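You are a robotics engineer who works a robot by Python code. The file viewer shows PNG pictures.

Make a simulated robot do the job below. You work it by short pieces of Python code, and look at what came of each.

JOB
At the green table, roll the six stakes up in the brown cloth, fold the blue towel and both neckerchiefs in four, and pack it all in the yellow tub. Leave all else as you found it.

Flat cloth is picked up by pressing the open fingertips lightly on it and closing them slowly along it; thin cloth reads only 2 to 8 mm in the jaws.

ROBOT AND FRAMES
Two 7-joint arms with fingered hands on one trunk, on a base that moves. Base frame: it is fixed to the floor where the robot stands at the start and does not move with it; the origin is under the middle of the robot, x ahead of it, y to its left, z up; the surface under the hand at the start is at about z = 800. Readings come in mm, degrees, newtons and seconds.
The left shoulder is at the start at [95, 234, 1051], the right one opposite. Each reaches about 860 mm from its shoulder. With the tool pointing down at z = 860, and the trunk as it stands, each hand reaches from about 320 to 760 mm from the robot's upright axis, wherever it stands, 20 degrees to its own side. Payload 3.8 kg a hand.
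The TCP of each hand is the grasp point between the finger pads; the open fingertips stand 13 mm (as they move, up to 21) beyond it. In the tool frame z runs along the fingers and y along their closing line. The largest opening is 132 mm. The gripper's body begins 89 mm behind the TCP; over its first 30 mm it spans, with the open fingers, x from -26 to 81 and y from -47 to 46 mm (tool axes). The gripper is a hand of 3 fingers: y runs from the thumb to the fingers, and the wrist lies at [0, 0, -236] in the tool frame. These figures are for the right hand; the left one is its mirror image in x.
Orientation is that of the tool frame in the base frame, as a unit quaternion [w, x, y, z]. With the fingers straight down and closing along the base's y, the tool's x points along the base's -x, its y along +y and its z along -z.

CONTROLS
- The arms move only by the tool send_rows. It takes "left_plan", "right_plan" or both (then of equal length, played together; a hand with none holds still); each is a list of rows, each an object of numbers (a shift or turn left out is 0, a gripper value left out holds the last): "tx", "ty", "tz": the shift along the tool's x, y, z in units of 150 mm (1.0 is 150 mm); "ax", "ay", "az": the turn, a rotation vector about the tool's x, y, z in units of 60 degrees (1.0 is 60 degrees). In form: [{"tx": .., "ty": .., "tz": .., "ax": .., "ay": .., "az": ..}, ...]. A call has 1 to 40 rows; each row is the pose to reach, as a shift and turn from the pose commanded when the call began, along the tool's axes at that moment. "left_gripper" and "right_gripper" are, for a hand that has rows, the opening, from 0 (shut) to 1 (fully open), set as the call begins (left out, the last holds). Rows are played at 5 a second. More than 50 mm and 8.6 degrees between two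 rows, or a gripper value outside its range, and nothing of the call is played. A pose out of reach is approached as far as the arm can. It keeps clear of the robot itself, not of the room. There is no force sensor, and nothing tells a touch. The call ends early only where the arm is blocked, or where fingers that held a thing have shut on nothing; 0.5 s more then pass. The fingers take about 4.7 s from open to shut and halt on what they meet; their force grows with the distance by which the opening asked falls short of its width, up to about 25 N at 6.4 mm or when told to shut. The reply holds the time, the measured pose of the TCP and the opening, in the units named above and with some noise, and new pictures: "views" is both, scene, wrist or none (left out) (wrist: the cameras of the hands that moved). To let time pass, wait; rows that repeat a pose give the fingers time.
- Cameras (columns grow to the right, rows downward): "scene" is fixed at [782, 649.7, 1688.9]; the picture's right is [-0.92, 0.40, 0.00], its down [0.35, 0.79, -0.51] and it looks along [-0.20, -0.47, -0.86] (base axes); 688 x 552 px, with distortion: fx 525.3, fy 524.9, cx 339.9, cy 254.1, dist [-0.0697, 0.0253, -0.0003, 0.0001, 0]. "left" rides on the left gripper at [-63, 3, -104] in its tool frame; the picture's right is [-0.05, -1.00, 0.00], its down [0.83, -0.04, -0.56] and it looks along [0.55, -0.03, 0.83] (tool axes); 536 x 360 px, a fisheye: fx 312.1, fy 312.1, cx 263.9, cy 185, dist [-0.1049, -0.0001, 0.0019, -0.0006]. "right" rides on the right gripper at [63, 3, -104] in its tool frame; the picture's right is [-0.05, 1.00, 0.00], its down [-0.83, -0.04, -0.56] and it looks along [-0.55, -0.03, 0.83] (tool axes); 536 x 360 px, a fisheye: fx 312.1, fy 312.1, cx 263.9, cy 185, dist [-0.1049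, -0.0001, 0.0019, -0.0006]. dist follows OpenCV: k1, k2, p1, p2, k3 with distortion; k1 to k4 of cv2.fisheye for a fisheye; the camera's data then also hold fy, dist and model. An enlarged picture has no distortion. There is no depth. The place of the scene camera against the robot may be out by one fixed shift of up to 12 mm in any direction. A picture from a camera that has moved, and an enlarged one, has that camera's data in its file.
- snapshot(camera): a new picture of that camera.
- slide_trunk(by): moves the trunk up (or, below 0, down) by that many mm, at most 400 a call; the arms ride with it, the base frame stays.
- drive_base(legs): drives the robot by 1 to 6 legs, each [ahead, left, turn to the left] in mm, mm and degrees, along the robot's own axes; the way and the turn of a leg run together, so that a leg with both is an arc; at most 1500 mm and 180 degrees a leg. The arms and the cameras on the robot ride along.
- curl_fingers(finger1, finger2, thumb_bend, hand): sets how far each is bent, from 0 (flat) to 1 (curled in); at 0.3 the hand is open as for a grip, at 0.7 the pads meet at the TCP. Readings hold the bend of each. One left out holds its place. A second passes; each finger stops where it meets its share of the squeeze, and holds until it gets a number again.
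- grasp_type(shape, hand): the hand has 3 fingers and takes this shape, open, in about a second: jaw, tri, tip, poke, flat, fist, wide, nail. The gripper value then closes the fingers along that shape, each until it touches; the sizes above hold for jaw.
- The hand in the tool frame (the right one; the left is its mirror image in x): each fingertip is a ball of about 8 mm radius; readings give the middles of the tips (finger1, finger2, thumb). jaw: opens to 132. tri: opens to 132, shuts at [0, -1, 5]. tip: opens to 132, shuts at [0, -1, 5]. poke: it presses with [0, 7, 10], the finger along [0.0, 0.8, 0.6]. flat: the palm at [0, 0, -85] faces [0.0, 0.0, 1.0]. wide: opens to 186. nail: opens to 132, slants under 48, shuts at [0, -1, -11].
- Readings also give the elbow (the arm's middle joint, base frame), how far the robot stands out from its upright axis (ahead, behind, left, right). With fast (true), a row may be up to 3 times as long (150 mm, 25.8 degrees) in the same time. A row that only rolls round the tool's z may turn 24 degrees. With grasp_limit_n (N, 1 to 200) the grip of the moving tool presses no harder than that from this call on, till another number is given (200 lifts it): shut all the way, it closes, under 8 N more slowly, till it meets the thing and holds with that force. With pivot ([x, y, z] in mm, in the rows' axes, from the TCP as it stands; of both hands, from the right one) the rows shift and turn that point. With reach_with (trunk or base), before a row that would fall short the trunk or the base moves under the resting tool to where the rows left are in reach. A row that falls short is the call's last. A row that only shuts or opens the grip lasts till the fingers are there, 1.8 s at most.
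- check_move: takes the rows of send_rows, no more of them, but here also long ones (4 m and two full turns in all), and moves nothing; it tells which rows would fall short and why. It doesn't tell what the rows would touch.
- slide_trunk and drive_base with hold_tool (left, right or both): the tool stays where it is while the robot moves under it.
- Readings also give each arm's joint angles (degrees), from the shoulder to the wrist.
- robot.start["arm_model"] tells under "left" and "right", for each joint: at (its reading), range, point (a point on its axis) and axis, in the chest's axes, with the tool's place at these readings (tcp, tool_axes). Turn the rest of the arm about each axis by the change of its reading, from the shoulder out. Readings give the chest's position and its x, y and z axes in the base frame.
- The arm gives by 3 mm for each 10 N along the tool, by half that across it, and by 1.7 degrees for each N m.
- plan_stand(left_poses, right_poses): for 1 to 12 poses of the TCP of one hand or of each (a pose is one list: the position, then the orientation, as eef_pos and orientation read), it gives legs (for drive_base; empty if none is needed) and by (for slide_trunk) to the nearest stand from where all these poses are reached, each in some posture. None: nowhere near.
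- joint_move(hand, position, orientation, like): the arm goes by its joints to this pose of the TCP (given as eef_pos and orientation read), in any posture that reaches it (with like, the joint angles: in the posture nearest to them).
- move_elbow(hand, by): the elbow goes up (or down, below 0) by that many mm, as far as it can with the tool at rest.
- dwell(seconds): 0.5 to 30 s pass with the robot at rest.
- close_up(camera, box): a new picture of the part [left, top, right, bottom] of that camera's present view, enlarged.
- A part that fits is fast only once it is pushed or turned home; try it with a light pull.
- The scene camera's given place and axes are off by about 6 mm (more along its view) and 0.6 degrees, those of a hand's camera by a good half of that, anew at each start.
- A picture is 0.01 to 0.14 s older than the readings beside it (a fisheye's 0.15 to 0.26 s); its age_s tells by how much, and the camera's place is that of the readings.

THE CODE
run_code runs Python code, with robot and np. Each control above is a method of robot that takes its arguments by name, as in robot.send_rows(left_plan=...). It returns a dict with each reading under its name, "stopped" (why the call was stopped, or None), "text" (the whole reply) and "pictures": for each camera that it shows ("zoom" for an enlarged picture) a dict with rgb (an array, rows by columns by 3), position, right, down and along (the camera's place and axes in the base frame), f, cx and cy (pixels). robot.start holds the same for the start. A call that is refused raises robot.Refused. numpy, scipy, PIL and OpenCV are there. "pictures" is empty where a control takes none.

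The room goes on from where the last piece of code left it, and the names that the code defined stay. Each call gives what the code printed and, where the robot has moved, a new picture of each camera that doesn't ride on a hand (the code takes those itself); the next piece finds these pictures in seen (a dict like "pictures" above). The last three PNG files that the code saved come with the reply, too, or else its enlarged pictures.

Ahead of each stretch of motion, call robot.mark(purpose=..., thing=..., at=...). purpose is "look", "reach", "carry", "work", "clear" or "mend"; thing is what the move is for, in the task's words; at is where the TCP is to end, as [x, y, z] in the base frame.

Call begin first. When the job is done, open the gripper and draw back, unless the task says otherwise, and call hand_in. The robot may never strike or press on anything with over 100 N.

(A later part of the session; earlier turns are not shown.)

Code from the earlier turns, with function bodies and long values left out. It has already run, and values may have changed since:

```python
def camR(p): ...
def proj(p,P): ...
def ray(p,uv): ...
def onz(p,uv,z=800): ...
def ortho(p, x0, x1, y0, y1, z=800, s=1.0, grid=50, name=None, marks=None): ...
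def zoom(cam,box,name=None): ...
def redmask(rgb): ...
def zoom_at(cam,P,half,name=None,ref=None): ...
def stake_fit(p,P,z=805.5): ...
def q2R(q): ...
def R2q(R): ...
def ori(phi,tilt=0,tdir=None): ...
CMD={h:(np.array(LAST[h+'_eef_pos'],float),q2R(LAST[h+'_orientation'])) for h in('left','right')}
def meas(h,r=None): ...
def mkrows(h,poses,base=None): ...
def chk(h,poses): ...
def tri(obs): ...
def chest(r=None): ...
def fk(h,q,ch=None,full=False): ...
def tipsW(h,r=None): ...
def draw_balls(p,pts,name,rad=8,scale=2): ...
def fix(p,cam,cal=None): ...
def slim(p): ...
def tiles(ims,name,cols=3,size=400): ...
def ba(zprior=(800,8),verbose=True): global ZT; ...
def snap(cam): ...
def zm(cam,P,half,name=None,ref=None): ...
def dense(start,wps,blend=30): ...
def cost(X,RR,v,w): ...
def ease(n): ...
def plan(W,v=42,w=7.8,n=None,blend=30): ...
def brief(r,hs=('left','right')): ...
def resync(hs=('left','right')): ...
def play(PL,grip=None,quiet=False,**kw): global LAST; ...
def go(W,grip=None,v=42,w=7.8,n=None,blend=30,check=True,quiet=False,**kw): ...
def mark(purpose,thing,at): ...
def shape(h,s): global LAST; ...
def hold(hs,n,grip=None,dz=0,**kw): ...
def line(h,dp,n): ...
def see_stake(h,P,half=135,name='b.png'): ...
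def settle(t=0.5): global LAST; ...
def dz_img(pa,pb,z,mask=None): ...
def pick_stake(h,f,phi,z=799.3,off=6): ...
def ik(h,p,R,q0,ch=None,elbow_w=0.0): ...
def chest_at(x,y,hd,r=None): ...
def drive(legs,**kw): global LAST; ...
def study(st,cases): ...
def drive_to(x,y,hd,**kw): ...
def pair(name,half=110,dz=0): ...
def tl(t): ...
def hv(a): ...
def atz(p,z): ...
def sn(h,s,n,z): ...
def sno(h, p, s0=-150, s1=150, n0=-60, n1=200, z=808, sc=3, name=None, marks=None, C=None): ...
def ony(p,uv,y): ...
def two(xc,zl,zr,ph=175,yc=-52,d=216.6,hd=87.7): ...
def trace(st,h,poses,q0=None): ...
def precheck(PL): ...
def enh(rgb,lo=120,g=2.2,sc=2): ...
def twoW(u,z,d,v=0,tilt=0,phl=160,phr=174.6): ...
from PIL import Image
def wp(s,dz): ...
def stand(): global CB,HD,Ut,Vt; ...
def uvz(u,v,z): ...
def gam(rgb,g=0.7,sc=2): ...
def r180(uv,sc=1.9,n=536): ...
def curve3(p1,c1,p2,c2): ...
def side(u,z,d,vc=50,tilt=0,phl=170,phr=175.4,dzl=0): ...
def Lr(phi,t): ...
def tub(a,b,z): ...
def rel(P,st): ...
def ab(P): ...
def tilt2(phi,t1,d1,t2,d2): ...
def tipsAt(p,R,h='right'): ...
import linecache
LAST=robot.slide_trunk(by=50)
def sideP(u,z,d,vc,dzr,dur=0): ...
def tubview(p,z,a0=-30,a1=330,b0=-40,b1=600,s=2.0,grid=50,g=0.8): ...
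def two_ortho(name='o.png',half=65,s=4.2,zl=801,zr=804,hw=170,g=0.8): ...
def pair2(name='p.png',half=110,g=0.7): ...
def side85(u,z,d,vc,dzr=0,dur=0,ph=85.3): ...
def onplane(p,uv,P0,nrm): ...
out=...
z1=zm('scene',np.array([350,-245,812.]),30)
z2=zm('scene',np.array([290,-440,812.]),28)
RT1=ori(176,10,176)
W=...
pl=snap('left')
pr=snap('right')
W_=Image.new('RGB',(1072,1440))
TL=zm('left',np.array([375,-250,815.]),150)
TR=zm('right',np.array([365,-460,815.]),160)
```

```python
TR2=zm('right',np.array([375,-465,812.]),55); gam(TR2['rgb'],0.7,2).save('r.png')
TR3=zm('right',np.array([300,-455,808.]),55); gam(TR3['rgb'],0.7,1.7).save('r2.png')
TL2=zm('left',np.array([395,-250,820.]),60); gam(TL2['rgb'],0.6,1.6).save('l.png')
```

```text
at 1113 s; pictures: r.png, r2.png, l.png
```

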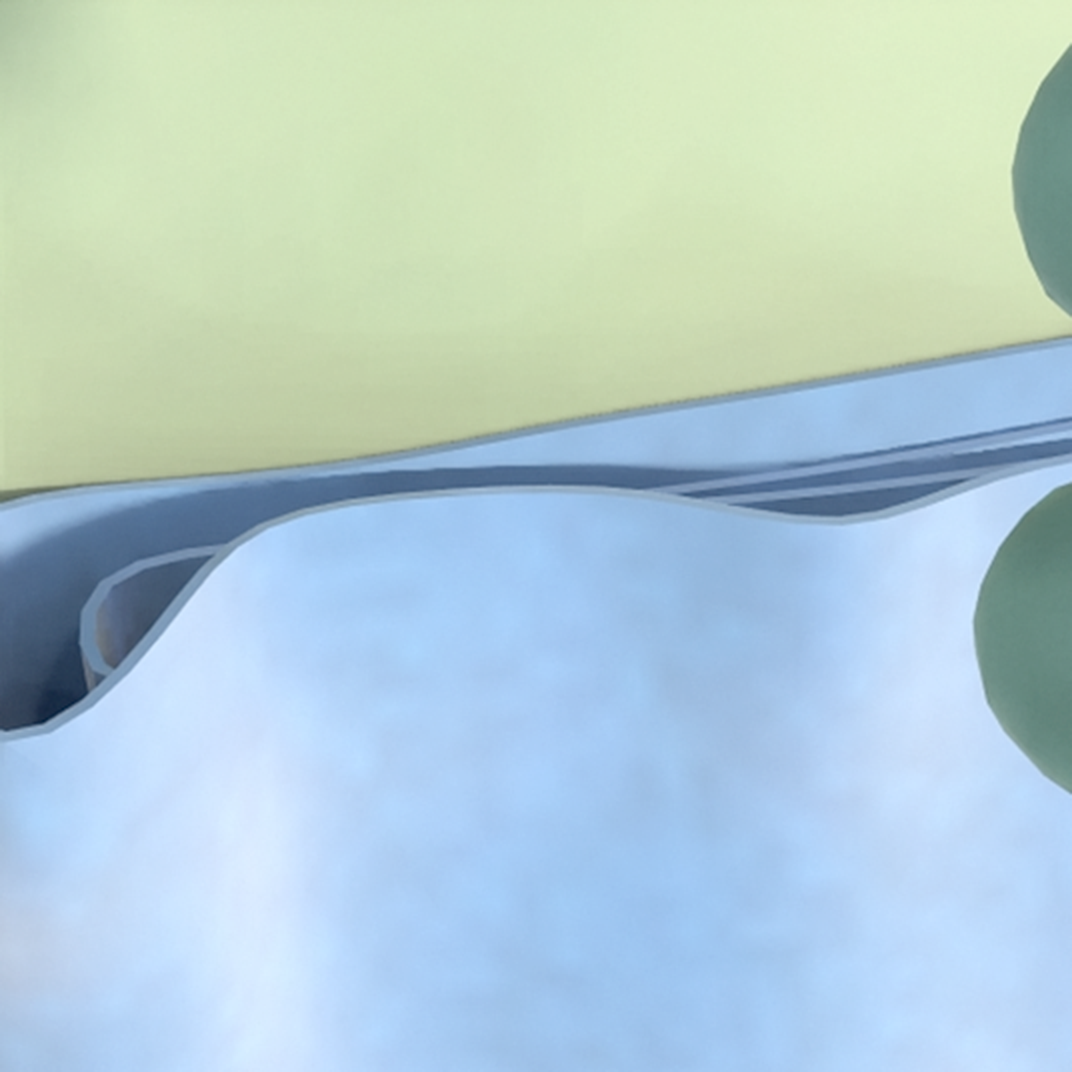

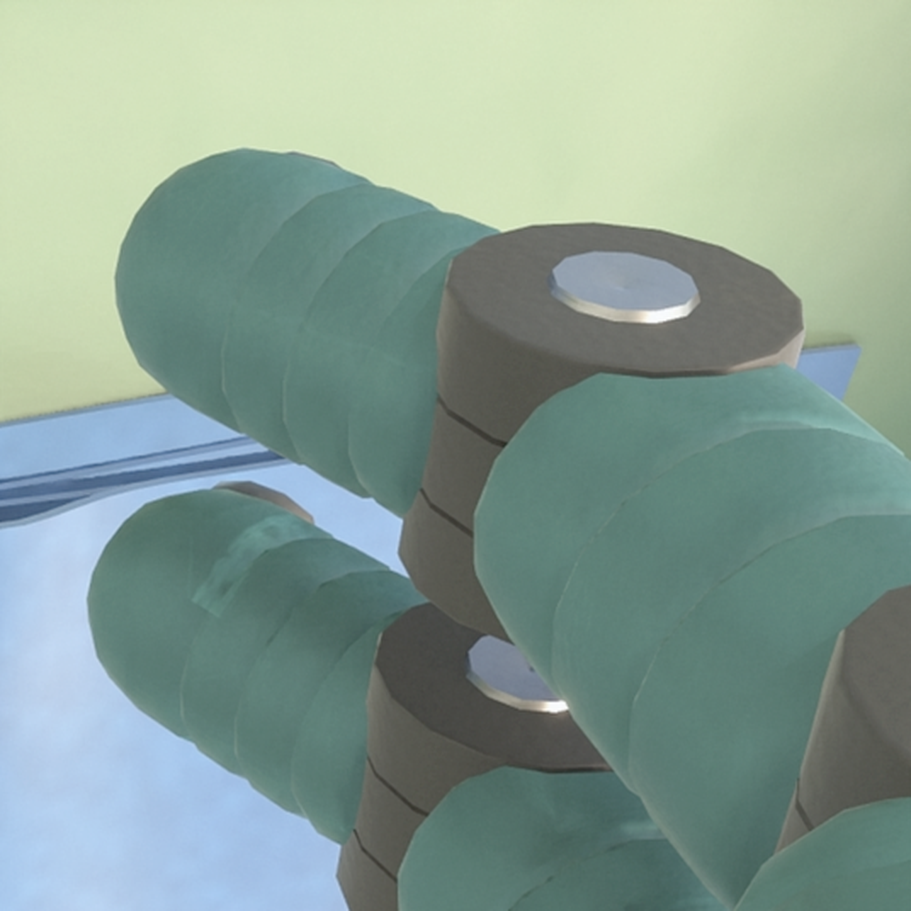

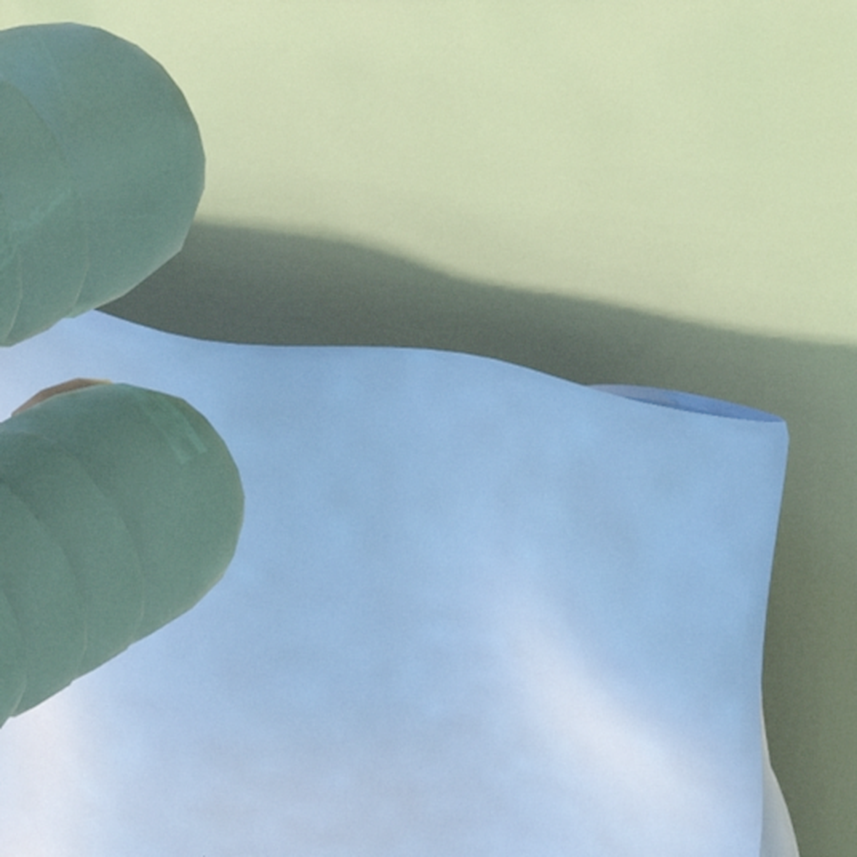

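```python
import linecache
S0=snap('scene'); Image.fromarray(S0['rgb']).resize((1376,1104),Image.LANCZOS).save('s.png')
L0=snap('left'); R0=snap('right')
W_=Image.new('RGB',(1608,540)); W_.paste(gam(L0['rgb'],0.8,1.5),(0,0)); W_.paste(gam(R0['rgb'],0.8,1.5),(804,0)); W_.save('p.png')
zt=zm('scene',[380,-470,805],110)
ortho(zt,150,650,-780,-180,805,2.0,50,'o.png')
brief(LAST)
print(LAST['robot x, y, heading'])
ks=[k for k in linecache.cache if k.startswith('code')]
print(ks[-12:])
```

```text
left: pos [ 439.9 -205.9  889.5] err [-0.1 -0.9 -0.5] rot_err 0.3 w 65.0 bend [0.5, 0.5, 0.5] tips [[-11.6, 40.9, 4.8], [11.4, 39.0, 5.4], [-0.3, -41.7, 3.8]] q [110.7, 61.4, -102.1, 101.8, -70.0, 72.2, 56.2]
right: pos [ 399.9 -525.8  895.3] err [-0.1 -0.8  0.3] rot_err 0.1 w 65.5 bend [0.5, 0.5, 0.5] tips [[11.8, 41.6, 5.5], [-12.0, 41.4, 4.9], [0.6, -42.1, 4.3]] q [97.4, 56.9, -80.5, 104.3, 100.6, -84.3, -113.1]
[-18.3, -352.4, -4.4]
['code296', 'code297', 'code298', 'code299', 'code300', 'code301', 'code302', 'code303', 'code304', 'code305', 'code306', 'code307']
at 1113 s; pictures: s.png, p.png, o.png
```

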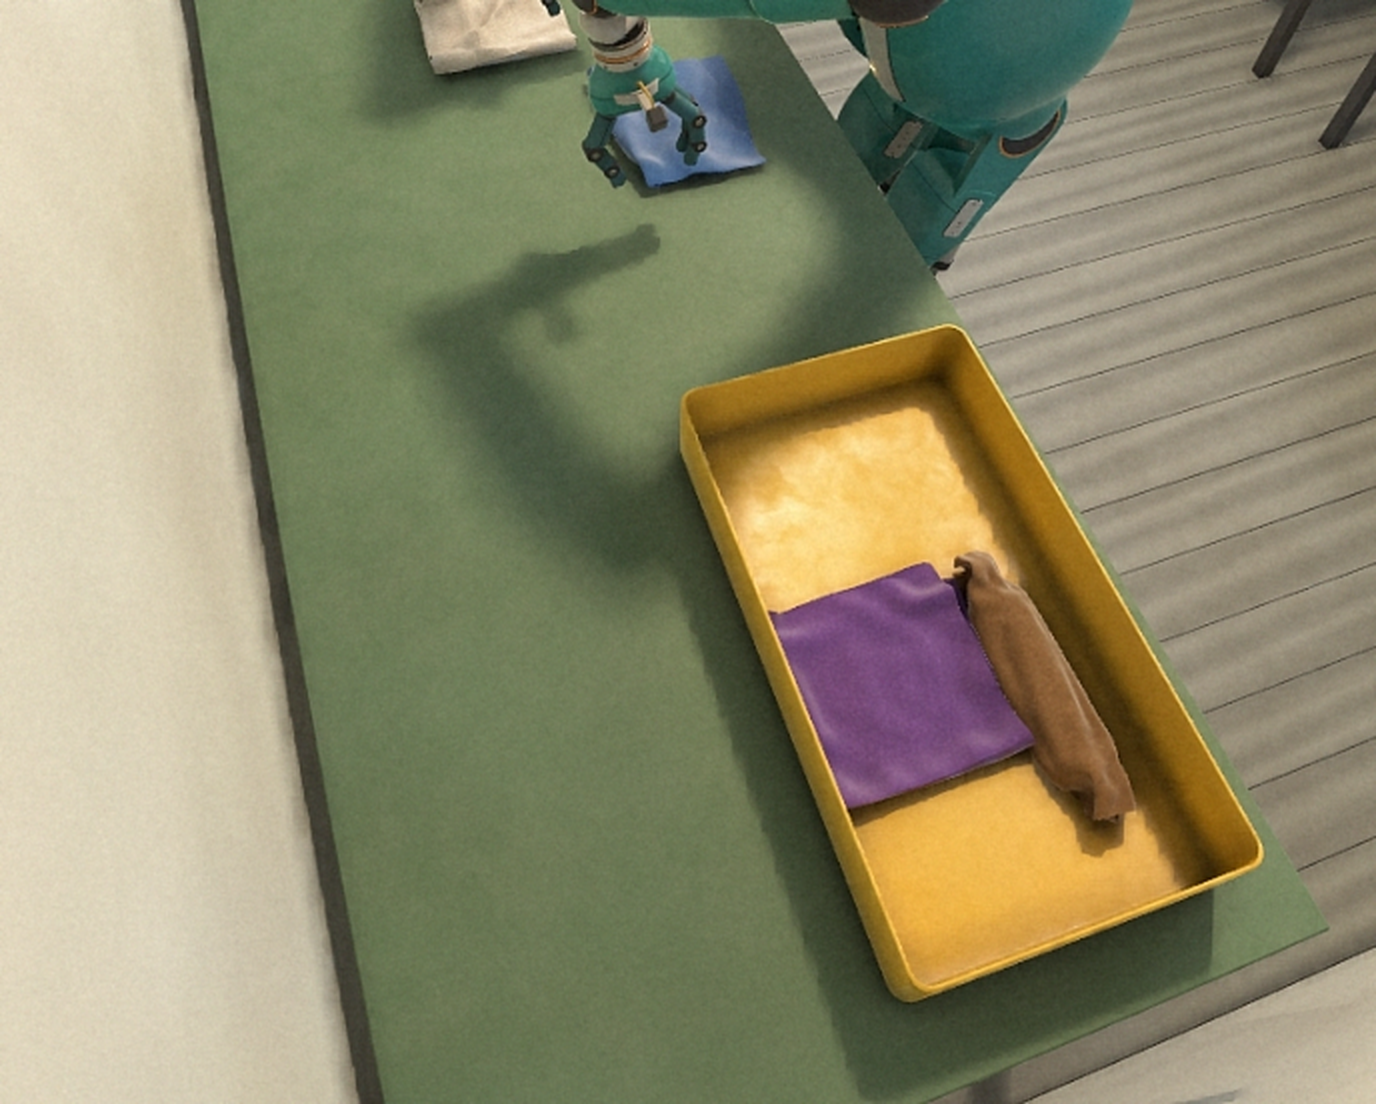

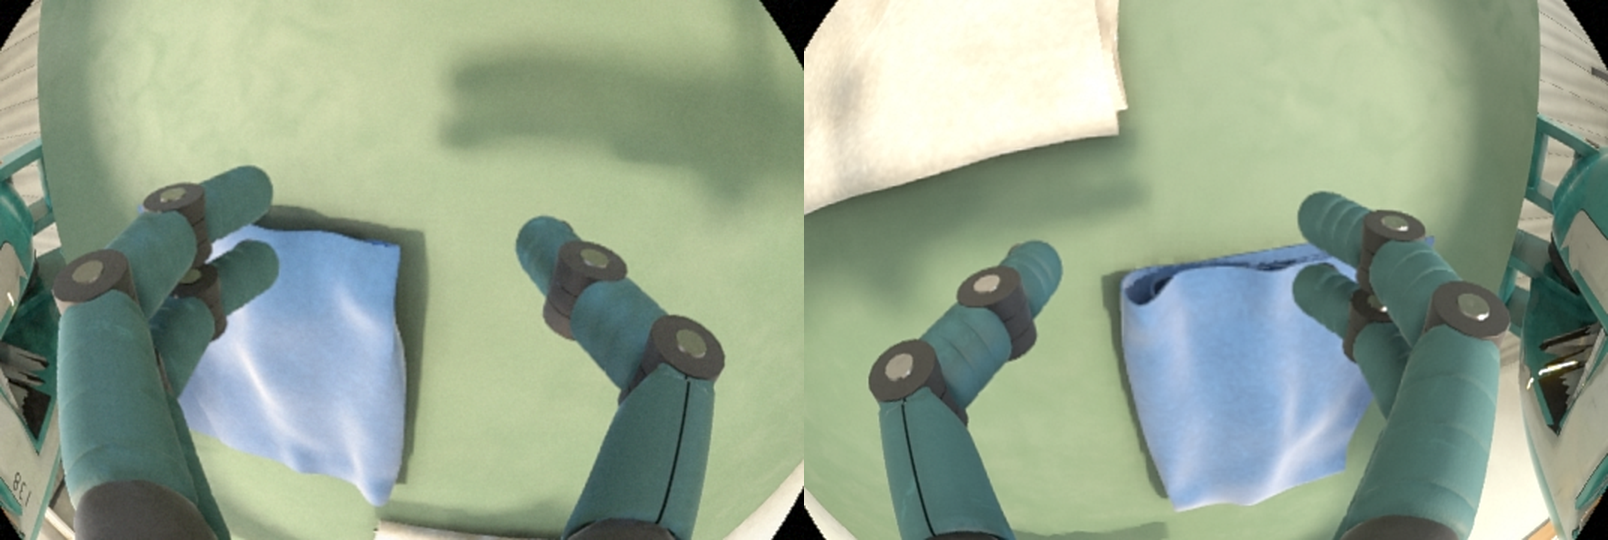

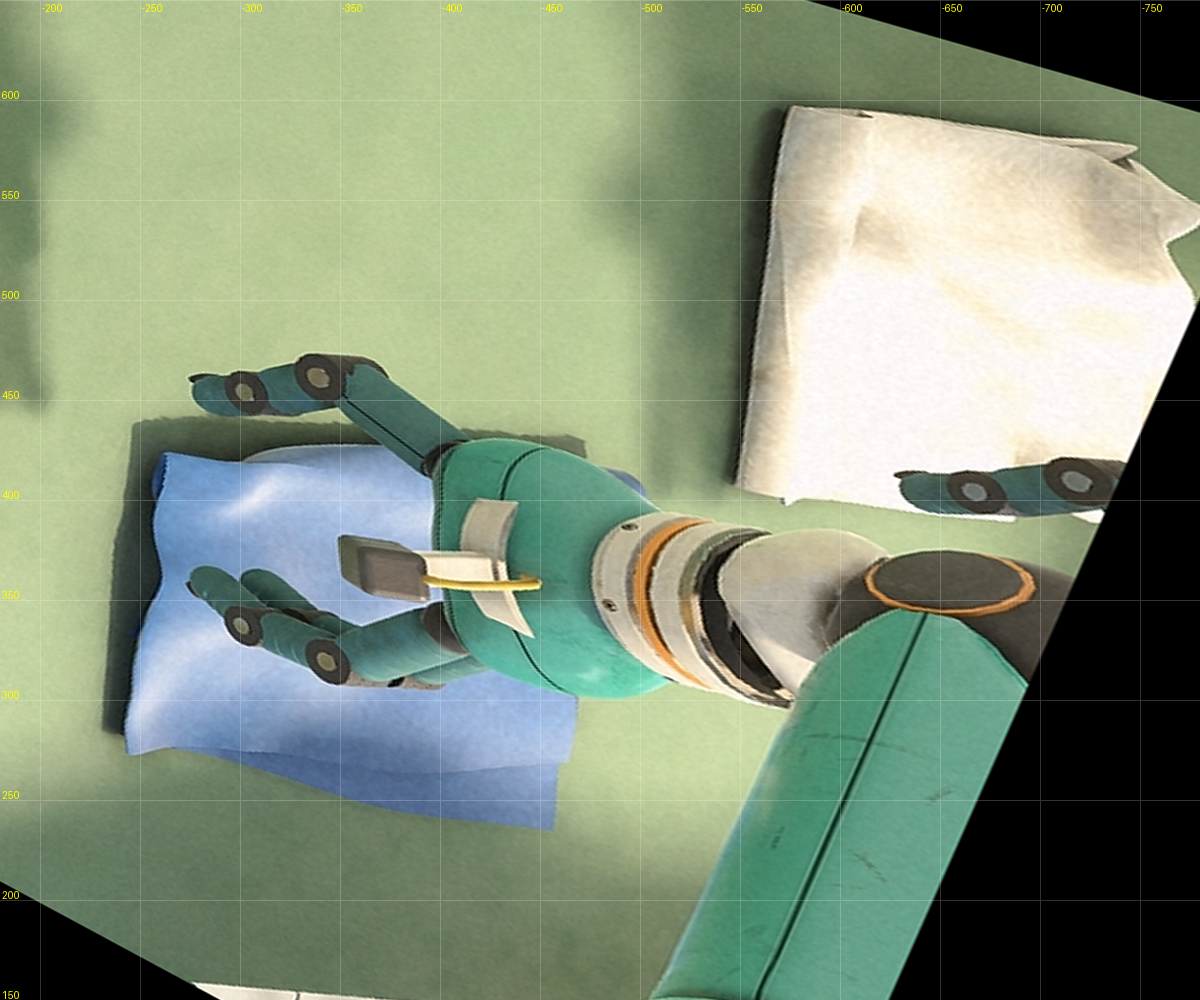

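```python
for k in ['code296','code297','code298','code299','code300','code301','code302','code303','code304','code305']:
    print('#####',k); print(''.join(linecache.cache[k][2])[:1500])
zl=zm('left',[400,-330,810],110); zr=zm('right',[400,-400,810],110)
a=ortho(dict(zl,rgb=np.array(gam(zl['rgb'],0.8,1))),300,470,-520,-200,815,3.0,20)
b=ortho(dict(zr,rgb=np.array(gam(zr['rgb'],0.8,1))),300,470,-520,-200,815,3.0,20)
O=Image.new('RGB',(a.width,a.height*2)); O.paste(a,(0,0)); O.paste(b,(0,a.height)); O.save('o.png')
W_=Image.new('RGB',(1608,804)); W_.paste(gam(zl['rgb'],0.8,1.5),(0,0)); W_.paste(gam(zr['rgb'],0.8,1.5),(804,0)); W_.save('p.png')
```

```text
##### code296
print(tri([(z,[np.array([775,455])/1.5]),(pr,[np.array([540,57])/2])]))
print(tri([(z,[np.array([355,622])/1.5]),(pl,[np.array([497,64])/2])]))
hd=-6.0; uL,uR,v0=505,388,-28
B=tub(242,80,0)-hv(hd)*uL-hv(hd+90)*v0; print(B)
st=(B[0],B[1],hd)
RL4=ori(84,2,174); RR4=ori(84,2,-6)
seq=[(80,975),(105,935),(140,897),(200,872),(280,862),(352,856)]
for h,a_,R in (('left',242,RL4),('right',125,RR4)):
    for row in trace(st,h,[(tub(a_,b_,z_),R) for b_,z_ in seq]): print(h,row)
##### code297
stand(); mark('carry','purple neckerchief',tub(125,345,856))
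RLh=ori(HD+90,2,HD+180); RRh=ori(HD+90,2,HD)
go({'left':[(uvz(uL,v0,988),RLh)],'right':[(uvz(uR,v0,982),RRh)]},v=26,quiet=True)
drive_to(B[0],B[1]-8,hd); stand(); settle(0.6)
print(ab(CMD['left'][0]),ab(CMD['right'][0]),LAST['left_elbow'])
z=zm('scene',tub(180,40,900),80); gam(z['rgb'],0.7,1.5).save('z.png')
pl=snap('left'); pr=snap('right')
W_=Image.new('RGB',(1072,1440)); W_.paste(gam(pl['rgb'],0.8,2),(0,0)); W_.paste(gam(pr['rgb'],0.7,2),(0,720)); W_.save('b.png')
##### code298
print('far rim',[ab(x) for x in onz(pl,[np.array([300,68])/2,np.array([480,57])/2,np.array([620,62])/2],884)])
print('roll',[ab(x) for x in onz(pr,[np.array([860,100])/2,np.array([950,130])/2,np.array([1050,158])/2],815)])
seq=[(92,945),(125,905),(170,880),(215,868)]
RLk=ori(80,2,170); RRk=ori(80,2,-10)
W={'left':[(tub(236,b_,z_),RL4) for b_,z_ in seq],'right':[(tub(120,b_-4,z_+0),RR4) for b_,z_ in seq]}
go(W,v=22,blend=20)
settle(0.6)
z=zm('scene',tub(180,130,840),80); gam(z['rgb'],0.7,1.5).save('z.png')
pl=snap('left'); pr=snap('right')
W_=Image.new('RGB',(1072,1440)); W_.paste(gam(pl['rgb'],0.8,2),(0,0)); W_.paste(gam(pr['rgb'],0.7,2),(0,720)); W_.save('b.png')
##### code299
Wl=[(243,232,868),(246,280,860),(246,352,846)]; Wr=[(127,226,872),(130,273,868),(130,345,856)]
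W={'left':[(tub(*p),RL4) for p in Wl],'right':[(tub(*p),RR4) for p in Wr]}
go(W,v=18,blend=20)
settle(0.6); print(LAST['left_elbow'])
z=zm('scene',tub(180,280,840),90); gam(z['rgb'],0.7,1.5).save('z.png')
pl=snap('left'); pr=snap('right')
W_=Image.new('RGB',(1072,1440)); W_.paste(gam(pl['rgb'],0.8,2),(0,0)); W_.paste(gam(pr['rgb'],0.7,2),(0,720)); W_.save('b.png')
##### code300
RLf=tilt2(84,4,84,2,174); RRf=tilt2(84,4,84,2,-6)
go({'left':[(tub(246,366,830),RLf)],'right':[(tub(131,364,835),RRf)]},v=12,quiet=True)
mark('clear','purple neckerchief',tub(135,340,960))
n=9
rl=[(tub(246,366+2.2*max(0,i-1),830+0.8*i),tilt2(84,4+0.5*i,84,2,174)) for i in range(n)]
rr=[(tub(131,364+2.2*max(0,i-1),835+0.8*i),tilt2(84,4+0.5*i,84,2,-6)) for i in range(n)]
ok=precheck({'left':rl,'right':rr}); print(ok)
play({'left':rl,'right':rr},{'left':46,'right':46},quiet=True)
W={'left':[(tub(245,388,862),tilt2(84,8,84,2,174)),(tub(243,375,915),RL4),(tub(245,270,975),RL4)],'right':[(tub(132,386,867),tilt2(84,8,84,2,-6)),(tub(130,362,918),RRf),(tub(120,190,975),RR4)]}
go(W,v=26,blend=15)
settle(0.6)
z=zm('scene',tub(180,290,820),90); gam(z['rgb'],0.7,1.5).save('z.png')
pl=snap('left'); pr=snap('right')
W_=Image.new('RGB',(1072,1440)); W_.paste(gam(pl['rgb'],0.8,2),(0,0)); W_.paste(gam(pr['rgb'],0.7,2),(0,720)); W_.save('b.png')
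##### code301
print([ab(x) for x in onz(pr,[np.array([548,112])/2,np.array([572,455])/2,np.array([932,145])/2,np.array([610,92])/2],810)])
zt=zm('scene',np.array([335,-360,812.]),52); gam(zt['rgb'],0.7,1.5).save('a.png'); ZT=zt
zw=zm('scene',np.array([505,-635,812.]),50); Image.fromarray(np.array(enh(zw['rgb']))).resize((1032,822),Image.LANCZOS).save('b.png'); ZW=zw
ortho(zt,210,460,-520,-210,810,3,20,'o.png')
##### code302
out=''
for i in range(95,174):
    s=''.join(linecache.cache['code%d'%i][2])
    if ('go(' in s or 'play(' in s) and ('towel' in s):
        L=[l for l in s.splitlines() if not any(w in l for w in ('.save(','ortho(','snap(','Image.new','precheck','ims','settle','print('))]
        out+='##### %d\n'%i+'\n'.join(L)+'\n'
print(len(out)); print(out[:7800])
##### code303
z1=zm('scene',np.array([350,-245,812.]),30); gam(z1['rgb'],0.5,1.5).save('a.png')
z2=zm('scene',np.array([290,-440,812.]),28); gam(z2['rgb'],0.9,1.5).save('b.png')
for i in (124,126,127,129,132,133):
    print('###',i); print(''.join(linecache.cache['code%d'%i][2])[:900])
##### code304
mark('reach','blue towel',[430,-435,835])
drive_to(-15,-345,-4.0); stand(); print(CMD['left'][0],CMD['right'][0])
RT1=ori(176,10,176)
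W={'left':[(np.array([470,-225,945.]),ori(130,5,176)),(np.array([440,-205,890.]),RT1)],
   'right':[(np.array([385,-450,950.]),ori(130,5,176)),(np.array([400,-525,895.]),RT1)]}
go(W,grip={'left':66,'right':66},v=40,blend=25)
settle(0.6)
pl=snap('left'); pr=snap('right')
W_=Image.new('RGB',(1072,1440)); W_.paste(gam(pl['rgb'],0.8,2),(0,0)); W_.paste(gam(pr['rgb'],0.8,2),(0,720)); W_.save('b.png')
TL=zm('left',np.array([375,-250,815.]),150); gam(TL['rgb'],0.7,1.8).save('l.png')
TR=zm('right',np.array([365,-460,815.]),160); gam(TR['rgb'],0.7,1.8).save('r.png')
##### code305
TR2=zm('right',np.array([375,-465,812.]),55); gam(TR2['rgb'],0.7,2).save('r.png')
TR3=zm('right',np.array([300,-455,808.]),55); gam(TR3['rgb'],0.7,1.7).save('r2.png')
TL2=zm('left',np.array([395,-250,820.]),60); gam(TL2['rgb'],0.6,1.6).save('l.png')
at 1113 s; pictures: o.png, p.png
```

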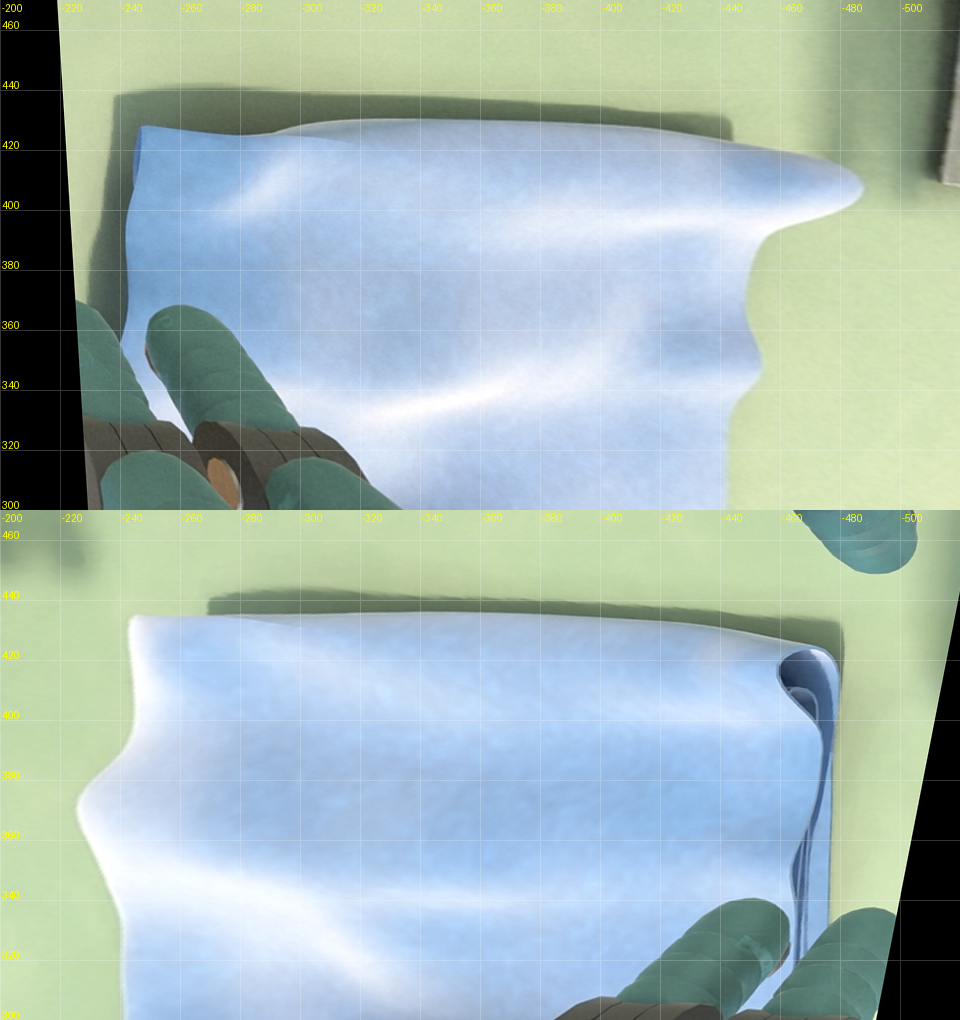

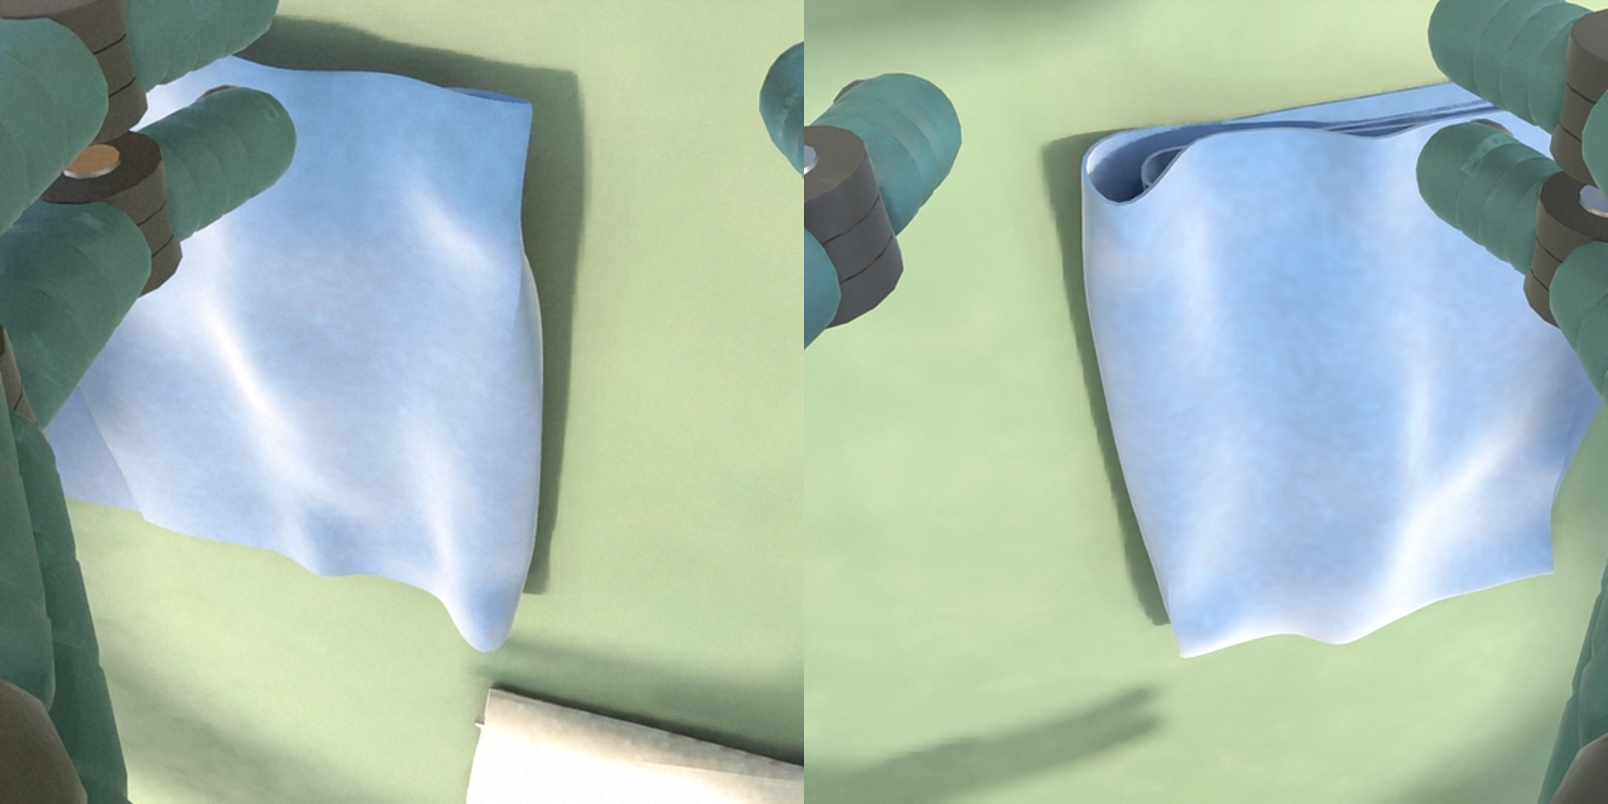

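```python
import re
out=''
for i in range(95,296):
    s=''.join(linecache.cache['code%d'%i][2])
    if ('go(' in s or 'play(' in s or 'hold(' in s) and re.search(r'(ori|tilt2)\([^,]+,\s*(1[2-9]|[2-6]\d)',s):
        L=[l for l in s.splitlines() if not any(w in l for w in ('.save(','ortho(','snap(','Image.new','precheck','ims','settle','print('))]
        out+='##### %d\n'%i+'\n'.join(L)[:700]+'\n'
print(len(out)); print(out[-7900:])
```

```text
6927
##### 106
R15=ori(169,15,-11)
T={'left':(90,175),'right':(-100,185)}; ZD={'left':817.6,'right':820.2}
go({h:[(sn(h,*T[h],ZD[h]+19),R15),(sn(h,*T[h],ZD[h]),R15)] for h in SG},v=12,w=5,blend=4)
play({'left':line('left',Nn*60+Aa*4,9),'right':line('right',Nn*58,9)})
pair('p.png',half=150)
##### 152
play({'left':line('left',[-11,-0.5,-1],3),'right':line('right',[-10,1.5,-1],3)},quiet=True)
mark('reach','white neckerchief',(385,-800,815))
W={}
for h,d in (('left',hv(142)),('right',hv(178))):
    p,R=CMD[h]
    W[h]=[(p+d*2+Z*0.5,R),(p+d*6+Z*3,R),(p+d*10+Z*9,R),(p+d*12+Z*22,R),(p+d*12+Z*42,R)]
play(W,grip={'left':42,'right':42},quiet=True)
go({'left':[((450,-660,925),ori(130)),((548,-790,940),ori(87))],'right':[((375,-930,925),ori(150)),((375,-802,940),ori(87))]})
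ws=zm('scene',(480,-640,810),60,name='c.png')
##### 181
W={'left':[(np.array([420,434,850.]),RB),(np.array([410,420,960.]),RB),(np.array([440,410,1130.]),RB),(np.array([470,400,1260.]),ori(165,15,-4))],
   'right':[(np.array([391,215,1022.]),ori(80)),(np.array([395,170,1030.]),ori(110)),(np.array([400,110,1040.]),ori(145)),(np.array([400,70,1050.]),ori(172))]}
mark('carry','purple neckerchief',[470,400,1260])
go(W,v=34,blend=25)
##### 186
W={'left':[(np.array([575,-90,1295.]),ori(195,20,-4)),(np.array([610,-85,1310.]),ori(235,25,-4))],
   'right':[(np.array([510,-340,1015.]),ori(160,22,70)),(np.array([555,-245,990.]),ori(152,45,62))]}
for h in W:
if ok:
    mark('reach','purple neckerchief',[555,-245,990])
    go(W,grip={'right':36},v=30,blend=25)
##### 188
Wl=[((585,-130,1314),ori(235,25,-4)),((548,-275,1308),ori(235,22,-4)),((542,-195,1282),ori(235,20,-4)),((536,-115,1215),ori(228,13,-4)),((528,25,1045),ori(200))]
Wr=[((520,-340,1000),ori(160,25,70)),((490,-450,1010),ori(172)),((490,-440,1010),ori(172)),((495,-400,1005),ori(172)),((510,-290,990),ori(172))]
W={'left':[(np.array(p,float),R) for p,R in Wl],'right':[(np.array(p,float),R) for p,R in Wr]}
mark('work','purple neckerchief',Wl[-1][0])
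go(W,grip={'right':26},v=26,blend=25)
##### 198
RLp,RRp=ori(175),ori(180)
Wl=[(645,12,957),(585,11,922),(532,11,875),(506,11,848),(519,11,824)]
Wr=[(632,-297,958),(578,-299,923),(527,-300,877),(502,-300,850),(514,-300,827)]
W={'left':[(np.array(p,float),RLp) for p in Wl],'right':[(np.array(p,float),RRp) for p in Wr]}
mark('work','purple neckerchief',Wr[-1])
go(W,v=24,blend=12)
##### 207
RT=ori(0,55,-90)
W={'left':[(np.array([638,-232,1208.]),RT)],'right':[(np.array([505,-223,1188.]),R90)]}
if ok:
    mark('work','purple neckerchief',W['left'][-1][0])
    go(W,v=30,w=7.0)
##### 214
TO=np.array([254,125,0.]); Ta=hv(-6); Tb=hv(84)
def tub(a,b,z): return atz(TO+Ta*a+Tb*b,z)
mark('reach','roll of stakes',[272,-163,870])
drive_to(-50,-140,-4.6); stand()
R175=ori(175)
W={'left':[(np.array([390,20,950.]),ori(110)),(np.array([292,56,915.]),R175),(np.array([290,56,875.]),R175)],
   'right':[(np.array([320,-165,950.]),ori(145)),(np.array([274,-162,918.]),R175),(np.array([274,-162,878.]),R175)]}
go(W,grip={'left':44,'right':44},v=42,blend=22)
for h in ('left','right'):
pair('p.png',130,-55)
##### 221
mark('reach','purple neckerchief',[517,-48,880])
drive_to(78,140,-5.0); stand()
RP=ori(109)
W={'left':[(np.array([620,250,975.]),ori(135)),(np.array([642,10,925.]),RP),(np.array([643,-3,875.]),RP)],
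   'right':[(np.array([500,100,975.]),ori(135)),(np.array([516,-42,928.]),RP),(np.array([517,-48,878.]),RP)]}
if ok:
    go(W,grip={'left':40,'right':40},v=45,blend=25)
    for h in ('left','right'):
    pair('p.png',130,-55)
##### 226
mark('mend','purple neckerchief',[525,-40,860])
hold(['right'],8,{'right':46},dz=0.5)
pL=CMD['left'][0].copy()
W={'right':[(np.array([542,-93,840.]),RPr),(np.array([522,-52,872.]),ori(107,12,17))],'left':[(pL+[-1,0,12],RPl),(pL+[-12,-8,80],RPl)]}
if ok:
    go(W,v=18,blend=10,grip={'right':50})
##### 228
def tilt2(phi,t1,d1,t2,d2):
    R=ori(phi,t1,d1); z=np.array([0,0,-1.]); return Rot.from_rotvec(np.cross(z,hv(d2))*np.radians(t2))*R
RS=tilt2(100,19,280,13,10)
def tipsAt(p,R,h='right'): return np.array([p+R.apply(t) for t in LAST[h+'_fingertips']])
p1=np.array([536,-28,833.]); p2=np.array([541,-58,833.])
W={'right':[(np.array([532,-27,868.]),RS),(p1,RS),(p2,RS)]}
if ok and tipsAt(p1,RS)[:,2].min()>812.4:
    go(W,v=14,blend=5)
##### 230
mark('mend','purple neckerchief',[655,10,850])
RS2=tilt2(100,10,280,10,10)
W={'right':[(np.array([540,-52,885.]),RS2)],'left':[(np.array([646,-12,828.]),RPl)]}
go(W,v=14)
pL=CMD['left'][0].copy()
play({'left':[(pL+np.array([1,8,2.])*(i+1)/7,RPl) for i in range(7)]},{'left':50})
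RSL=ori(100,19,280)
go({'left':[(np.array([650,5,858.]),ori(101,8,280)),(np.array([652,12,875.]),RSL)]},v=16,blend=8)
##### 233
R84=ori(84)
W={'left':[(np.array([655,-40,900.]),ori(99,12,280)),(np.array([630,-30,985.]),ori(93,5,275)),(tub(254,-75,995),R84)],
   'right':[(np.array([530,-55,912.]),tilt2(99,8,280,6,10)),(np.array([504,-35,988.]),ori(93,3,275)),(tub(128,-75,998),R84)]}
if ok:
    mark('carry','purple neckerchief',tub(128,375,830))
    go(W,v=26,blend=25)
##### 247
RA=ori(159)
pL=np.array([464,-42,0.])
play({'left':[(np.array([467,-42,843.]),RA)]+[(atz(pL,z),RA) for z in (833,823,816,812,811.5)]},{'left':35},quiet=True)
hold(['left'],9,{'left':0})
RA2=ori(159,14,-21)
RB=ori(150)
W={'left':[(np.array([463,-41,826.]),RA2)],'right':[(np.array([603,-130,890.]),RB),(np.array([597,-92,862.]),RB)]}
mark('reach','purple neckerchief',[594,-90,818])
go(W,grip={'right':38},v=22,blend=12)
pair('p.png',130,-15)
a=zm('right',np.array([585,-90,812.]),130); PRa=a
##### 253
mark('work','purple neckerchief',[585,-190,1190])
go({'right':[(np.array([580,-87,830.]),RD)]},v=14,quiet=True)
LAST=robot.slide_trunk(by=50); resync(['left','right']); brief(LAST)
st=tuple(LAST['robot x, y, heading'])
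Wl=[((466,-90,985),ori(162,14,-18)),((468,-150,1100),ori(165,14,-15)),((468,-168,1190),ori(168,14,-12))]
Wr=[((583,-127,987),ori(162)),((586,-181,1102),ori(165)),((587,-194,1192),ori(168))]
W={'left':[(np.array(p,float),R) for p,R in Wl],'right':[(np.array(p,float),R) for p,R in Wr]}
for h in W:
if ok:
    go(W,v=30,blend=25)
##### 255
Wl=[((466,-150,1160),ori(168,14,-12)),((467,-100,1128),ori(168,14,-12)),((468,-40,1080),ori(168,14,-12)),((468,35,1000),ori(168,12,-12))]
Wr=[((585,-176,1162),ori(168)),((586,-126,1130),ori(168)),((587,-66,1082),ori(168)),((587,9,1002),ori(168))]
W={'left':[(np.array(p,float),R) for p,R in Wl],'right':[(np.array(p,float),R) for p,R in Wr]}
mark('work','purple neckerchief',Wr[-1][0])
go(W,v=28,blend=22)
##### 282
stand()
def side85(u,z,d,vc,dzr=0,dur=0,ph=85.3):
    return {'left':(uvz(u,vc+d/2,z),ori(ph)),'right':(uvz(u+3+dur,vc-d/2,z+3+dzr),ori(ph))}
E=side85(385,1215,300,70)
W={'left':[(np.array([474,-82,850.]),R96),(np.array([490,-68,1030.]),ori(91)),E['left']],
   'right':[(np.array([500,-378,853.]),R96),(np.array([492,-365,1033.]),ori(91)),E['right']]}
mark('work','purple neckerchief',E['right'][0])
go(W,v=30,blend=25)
at 1113 s; pictures: none, as the robot has not moved
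```

```python
z1=zm('scene',np.array([390,-250,815.]),26); gam(z1['rgb'],0.5,1.6).save('a.png')
zl2=zm('left',np.array([410,-255,820.]),45); gam(zl2['rgb'],0.6,1.6).save('l.png')
print('corner',tri([(zl,[np.array([531,102])/1.5]),(zr,[np.array([1184-804,657])/1.5])]))
print('tube top end',tri([(zl,[np.array([487,652])/1.5]),(zr,[np.array([1120-804,205])/1.5])]))
print('F1 hump',tri([(zl,[np.array([235,57])/1.5]),(zr,[np.array([1340-804,643])/1.5])]))
print(zl['position'],zr['position'])
print(z1['rgb'].shape,zl2['rgb'].shape)
zr2=zm('right',np.array([390,-465,812.]),50); gam(zr2['rgb'],0.7,1.6).save('r.png')
```

```text
corner (array([ 430.8, -246. ,  816.7]), [2.4973289946805823, 2.497328994680655])
tube top end (array([ 414.4, -466.5,  826.1]), [2.3608456696394793, 2.3608456696393154])
F1 hump (array([ 368.2, -235.8,  823. ]), [6.244822458574383, 6.244822458574618])
[ 458.9 -145.9  991.9] [ 405.  -592.4  998.9]
(548, 688, 3) (536, 536, 3)
at 1113 s; pictures: a.png, l.png, r.png
```

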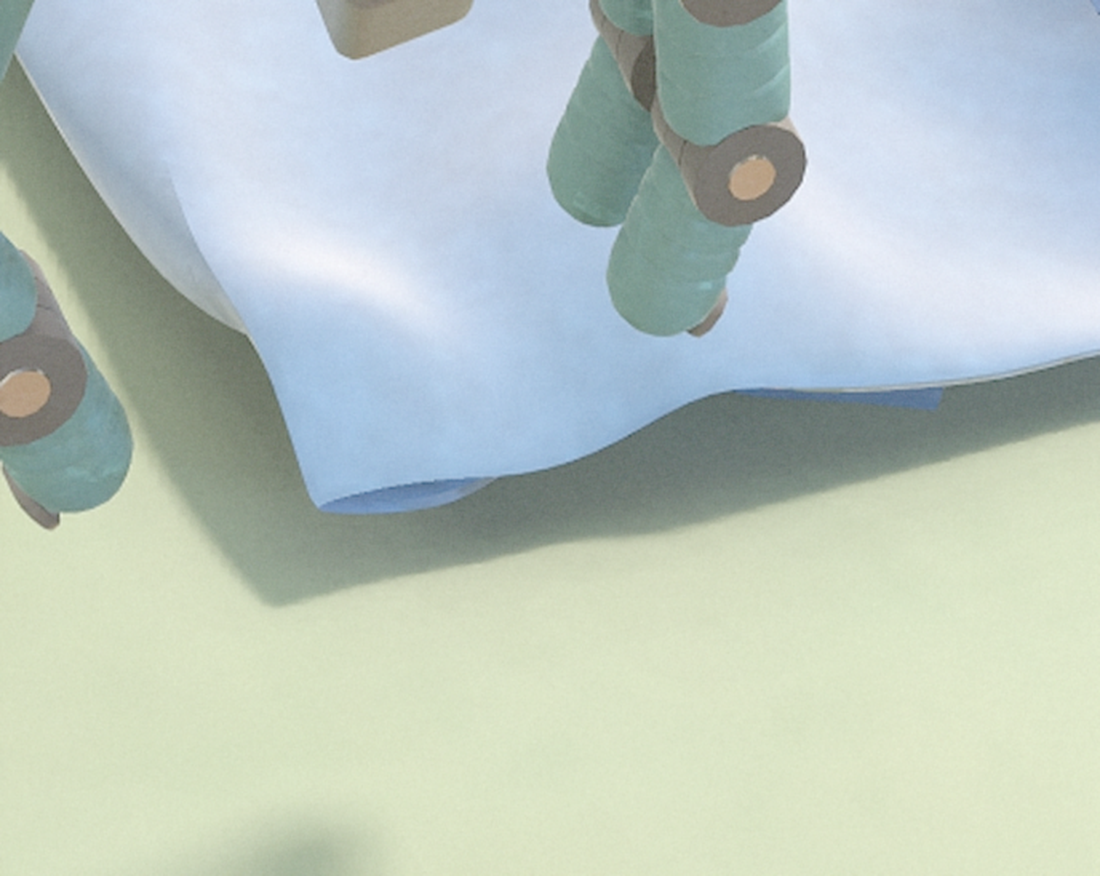

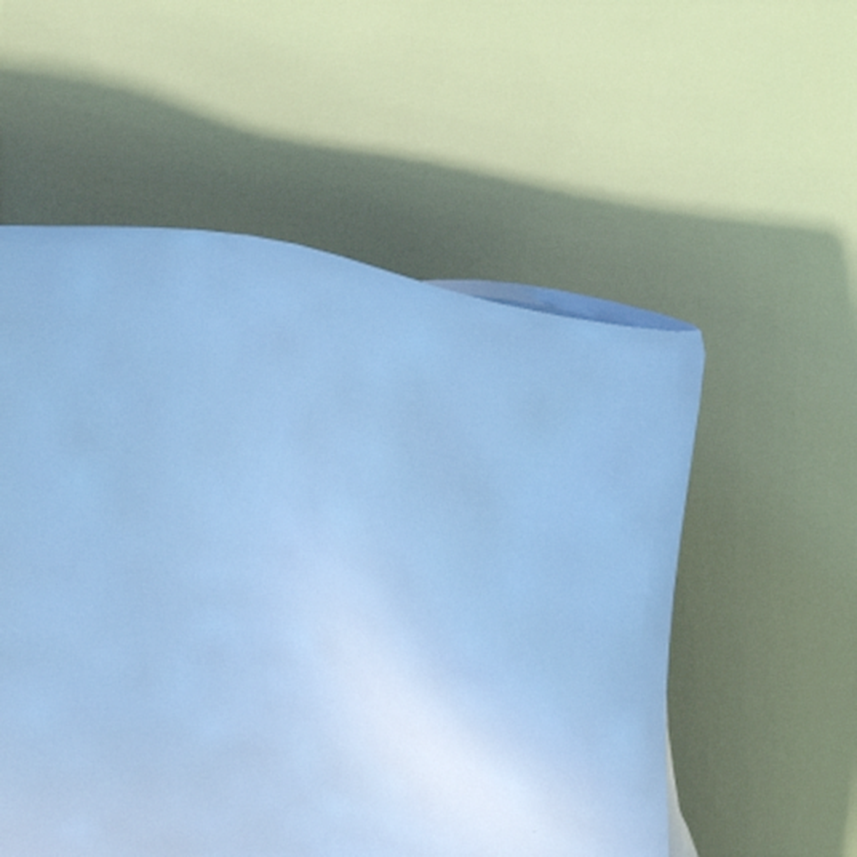

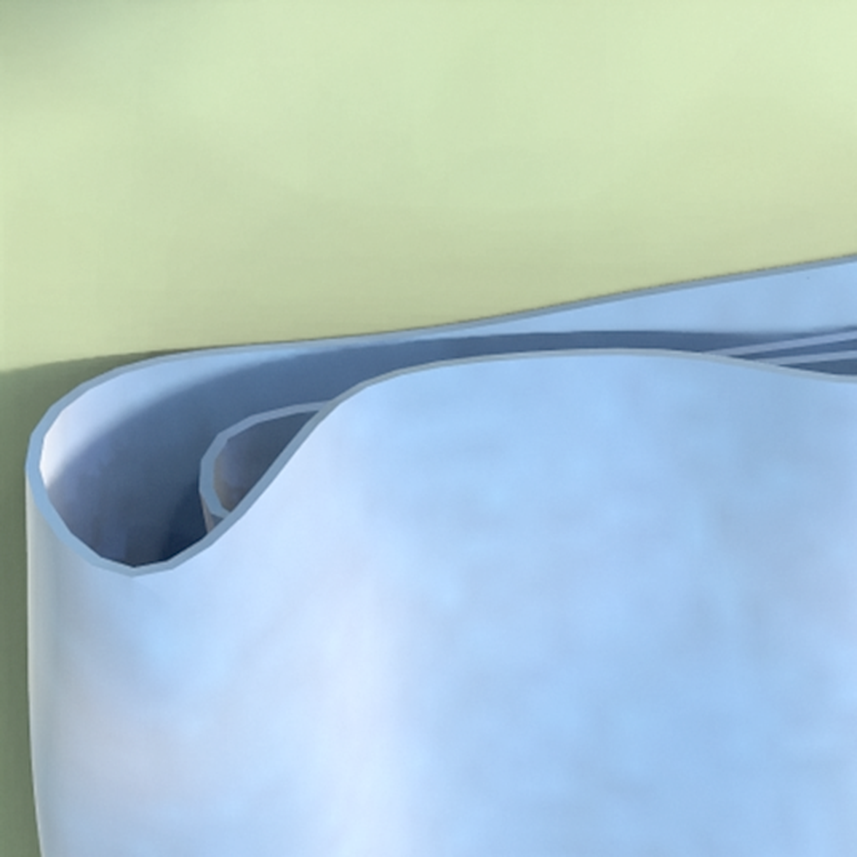

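```python
p,R=meas('left')
def intool(px,xo):
    X=onplane(L0,np.array(px)/1.5,p+R.apply([xo,0,0]),R.apply([1,0,0]))[0]; return R.inv().apply(X-p)
for nm,px,xo in (('disc1',(595,259),-10),('disc1 edge',(627,268),-10),('disc2',(686,342),-11),('disc2 edge',(724,352),-11),('tip end',(535,217),0),('tip',(543,243),0)):
    print(nm,intool(px,xo).round(1))
RS_L=ori(176,26,176)
def tcp_for_thumb(T,R,op): return np.array(T,float)-R.apply([0,-(op/2+9),4])
pA=tcp_for_thumb((444,-270,809.8),RS_L,44); pB=tcp_for_thumb((419,-270,809.8),RS_L,44); print(pA,pB)
for row in trace(tuple(LAST['robot x, y, heading']),'left',[(pA+[0,0,30],RS_L),(pA,RS_L),(pB,RS_L),(pB+[0,0,80],RS_L)]): print(row)
RS_R=ori(176,26,176)
for row in trace(tuple(LAST['robot x, y, heading']),'right',[(np.array([425,-430,860.]),RS_R),(np.array([395,-425,830.]),RS_R)]): print(row)
```

```text
disc1 [-10.  -47.5 -15.1]
disc1 edge [-10.  -55.8 -18.3]
disc2 [-11.  -58.1 -47.2]
disc2 edge [-11.  -68.4 -51.2]
tip end [  0.  -45.   26.5]
tip [ -0.  -42.8   9.3]
[ 418.  -268.2  827. ] [ 393.  -268.2  827. ]
(0, [105, 46, -100, 85, -58, 81, 52], [368, -47, 1187])
(0, [102, 44, -101, 83, -60, 79, 51], [370, -52, 1169])
(0, [103, 46, -101, 90, -61, 76, 55], [367, -41, 1174])
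(0, [110, 51, -98, 94, -56, 83, 57], [359, -29, 1219])
(0, [96, 32, -80, 71, 110, -94, -122], [336, -660, 1126])
(0, [93, 33, -82, 78, 108, -89, -118], [331, -671, 1110])
at 1113 s; pictures: none, as the robot has not moved
```

```python
print([j['range'] for j in robot.start['arm_model']['right']['joints']] if 'joints' in robot.start['arm_model']['right'] else robot.start['arm_model']['right'])
st=tuple(LAST['robot x, y, heading'])
for t in (30,36,42):
    R=ori(176,t,176)
    print(t,'L',trace(st,'left',[(np.array([420,-268,830.]),R),(np.array([395,-268,830.]),R)]))
    print(t,'R',trace(st,'right',[(np.array([420,-428,835.]),R),(np.array([385,-428,835.]),R)]))
```

```text
{'at': [136.34, 74.89, -65.01, 127.92, 124.91, -98.21, -1.27], 'range': [[-66.0, 170.0], [-23.0, 147.0], [-147.0, 147.0], [2.0, 144.0], [-164.0, 164.0], [-115.0, 115.0], [-172.0, 172.0]], 'point': [[20.0, -173.9, 0.0], [34.1, -232.5, 33.6], [69.8, -299.6, 93.5], [159.6, -434.9, 252.9], [167.5, -344.0, 293.1], [157.2, -144.1, 322.3], [184.5, -143.6, 274.5]], 'axis': [[0.0, -0.9553, 0.2955], [0.7235, -0.204, -0.6595], [0.3689, -0.6932, 0.6191], [-0.9023, -0.1071, 0.4176], [-0.0507, 0.9883, 0.144], [0.8675, -0.0279, 0.4966], [0.497, 0.0075, -0.8677]], 'slides': [False, False, False, False, False, False, False], 'tcp': [274.7, -142.3, 117.2], 'tool_axes': [[-0.8678, 0.0058, -0.4969], [0.0013, 1.0, 0.0094], [0.497, 0.0075, -0.8677]]}
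30 L [(0, [101, 42, -100, 77, -57, 83, 48], [372, -61, 1160]), (0, [101, 44, -100, 85, -58, 81, 52], [369, -48, 1165])]
30 R [(0, [94, 29, -81, 65, 110, -95, -126], [335, -646, 1105]), (0, [92, 33, -81, 77, 110, -92, -119], [330, -671, 1106])]
36 L [(0, [99, 38, -98, 69, -54, 90, 44], [374, -76, 1143]), (0, [99, 41, -99, 77, -54, 87, 48], [372, -61, 1149])]
36 R [(0, [93, 25, -80, 55, 113, -101, -131], [336, -625, 1094]), (0, [91, 30, -79, 69, 113, -97, -123], [331, -657, 1093])]
42 L [(0, [97, 34, -97, 60, -52, 97, 40], [375, -94, 1125]), (0, [97, 38, -98, 69, -52, 93, 44], [373, -75, 1131])]
42 R [(0, [92, 19, -78, 43, 114, -108, -136], [335, -597, 1083]), (0, [90, 26, -78, 60, 115, -103, -127], [331, -638, 1081])]
at 1113 s; pictures: none, as the robot has not moved
```

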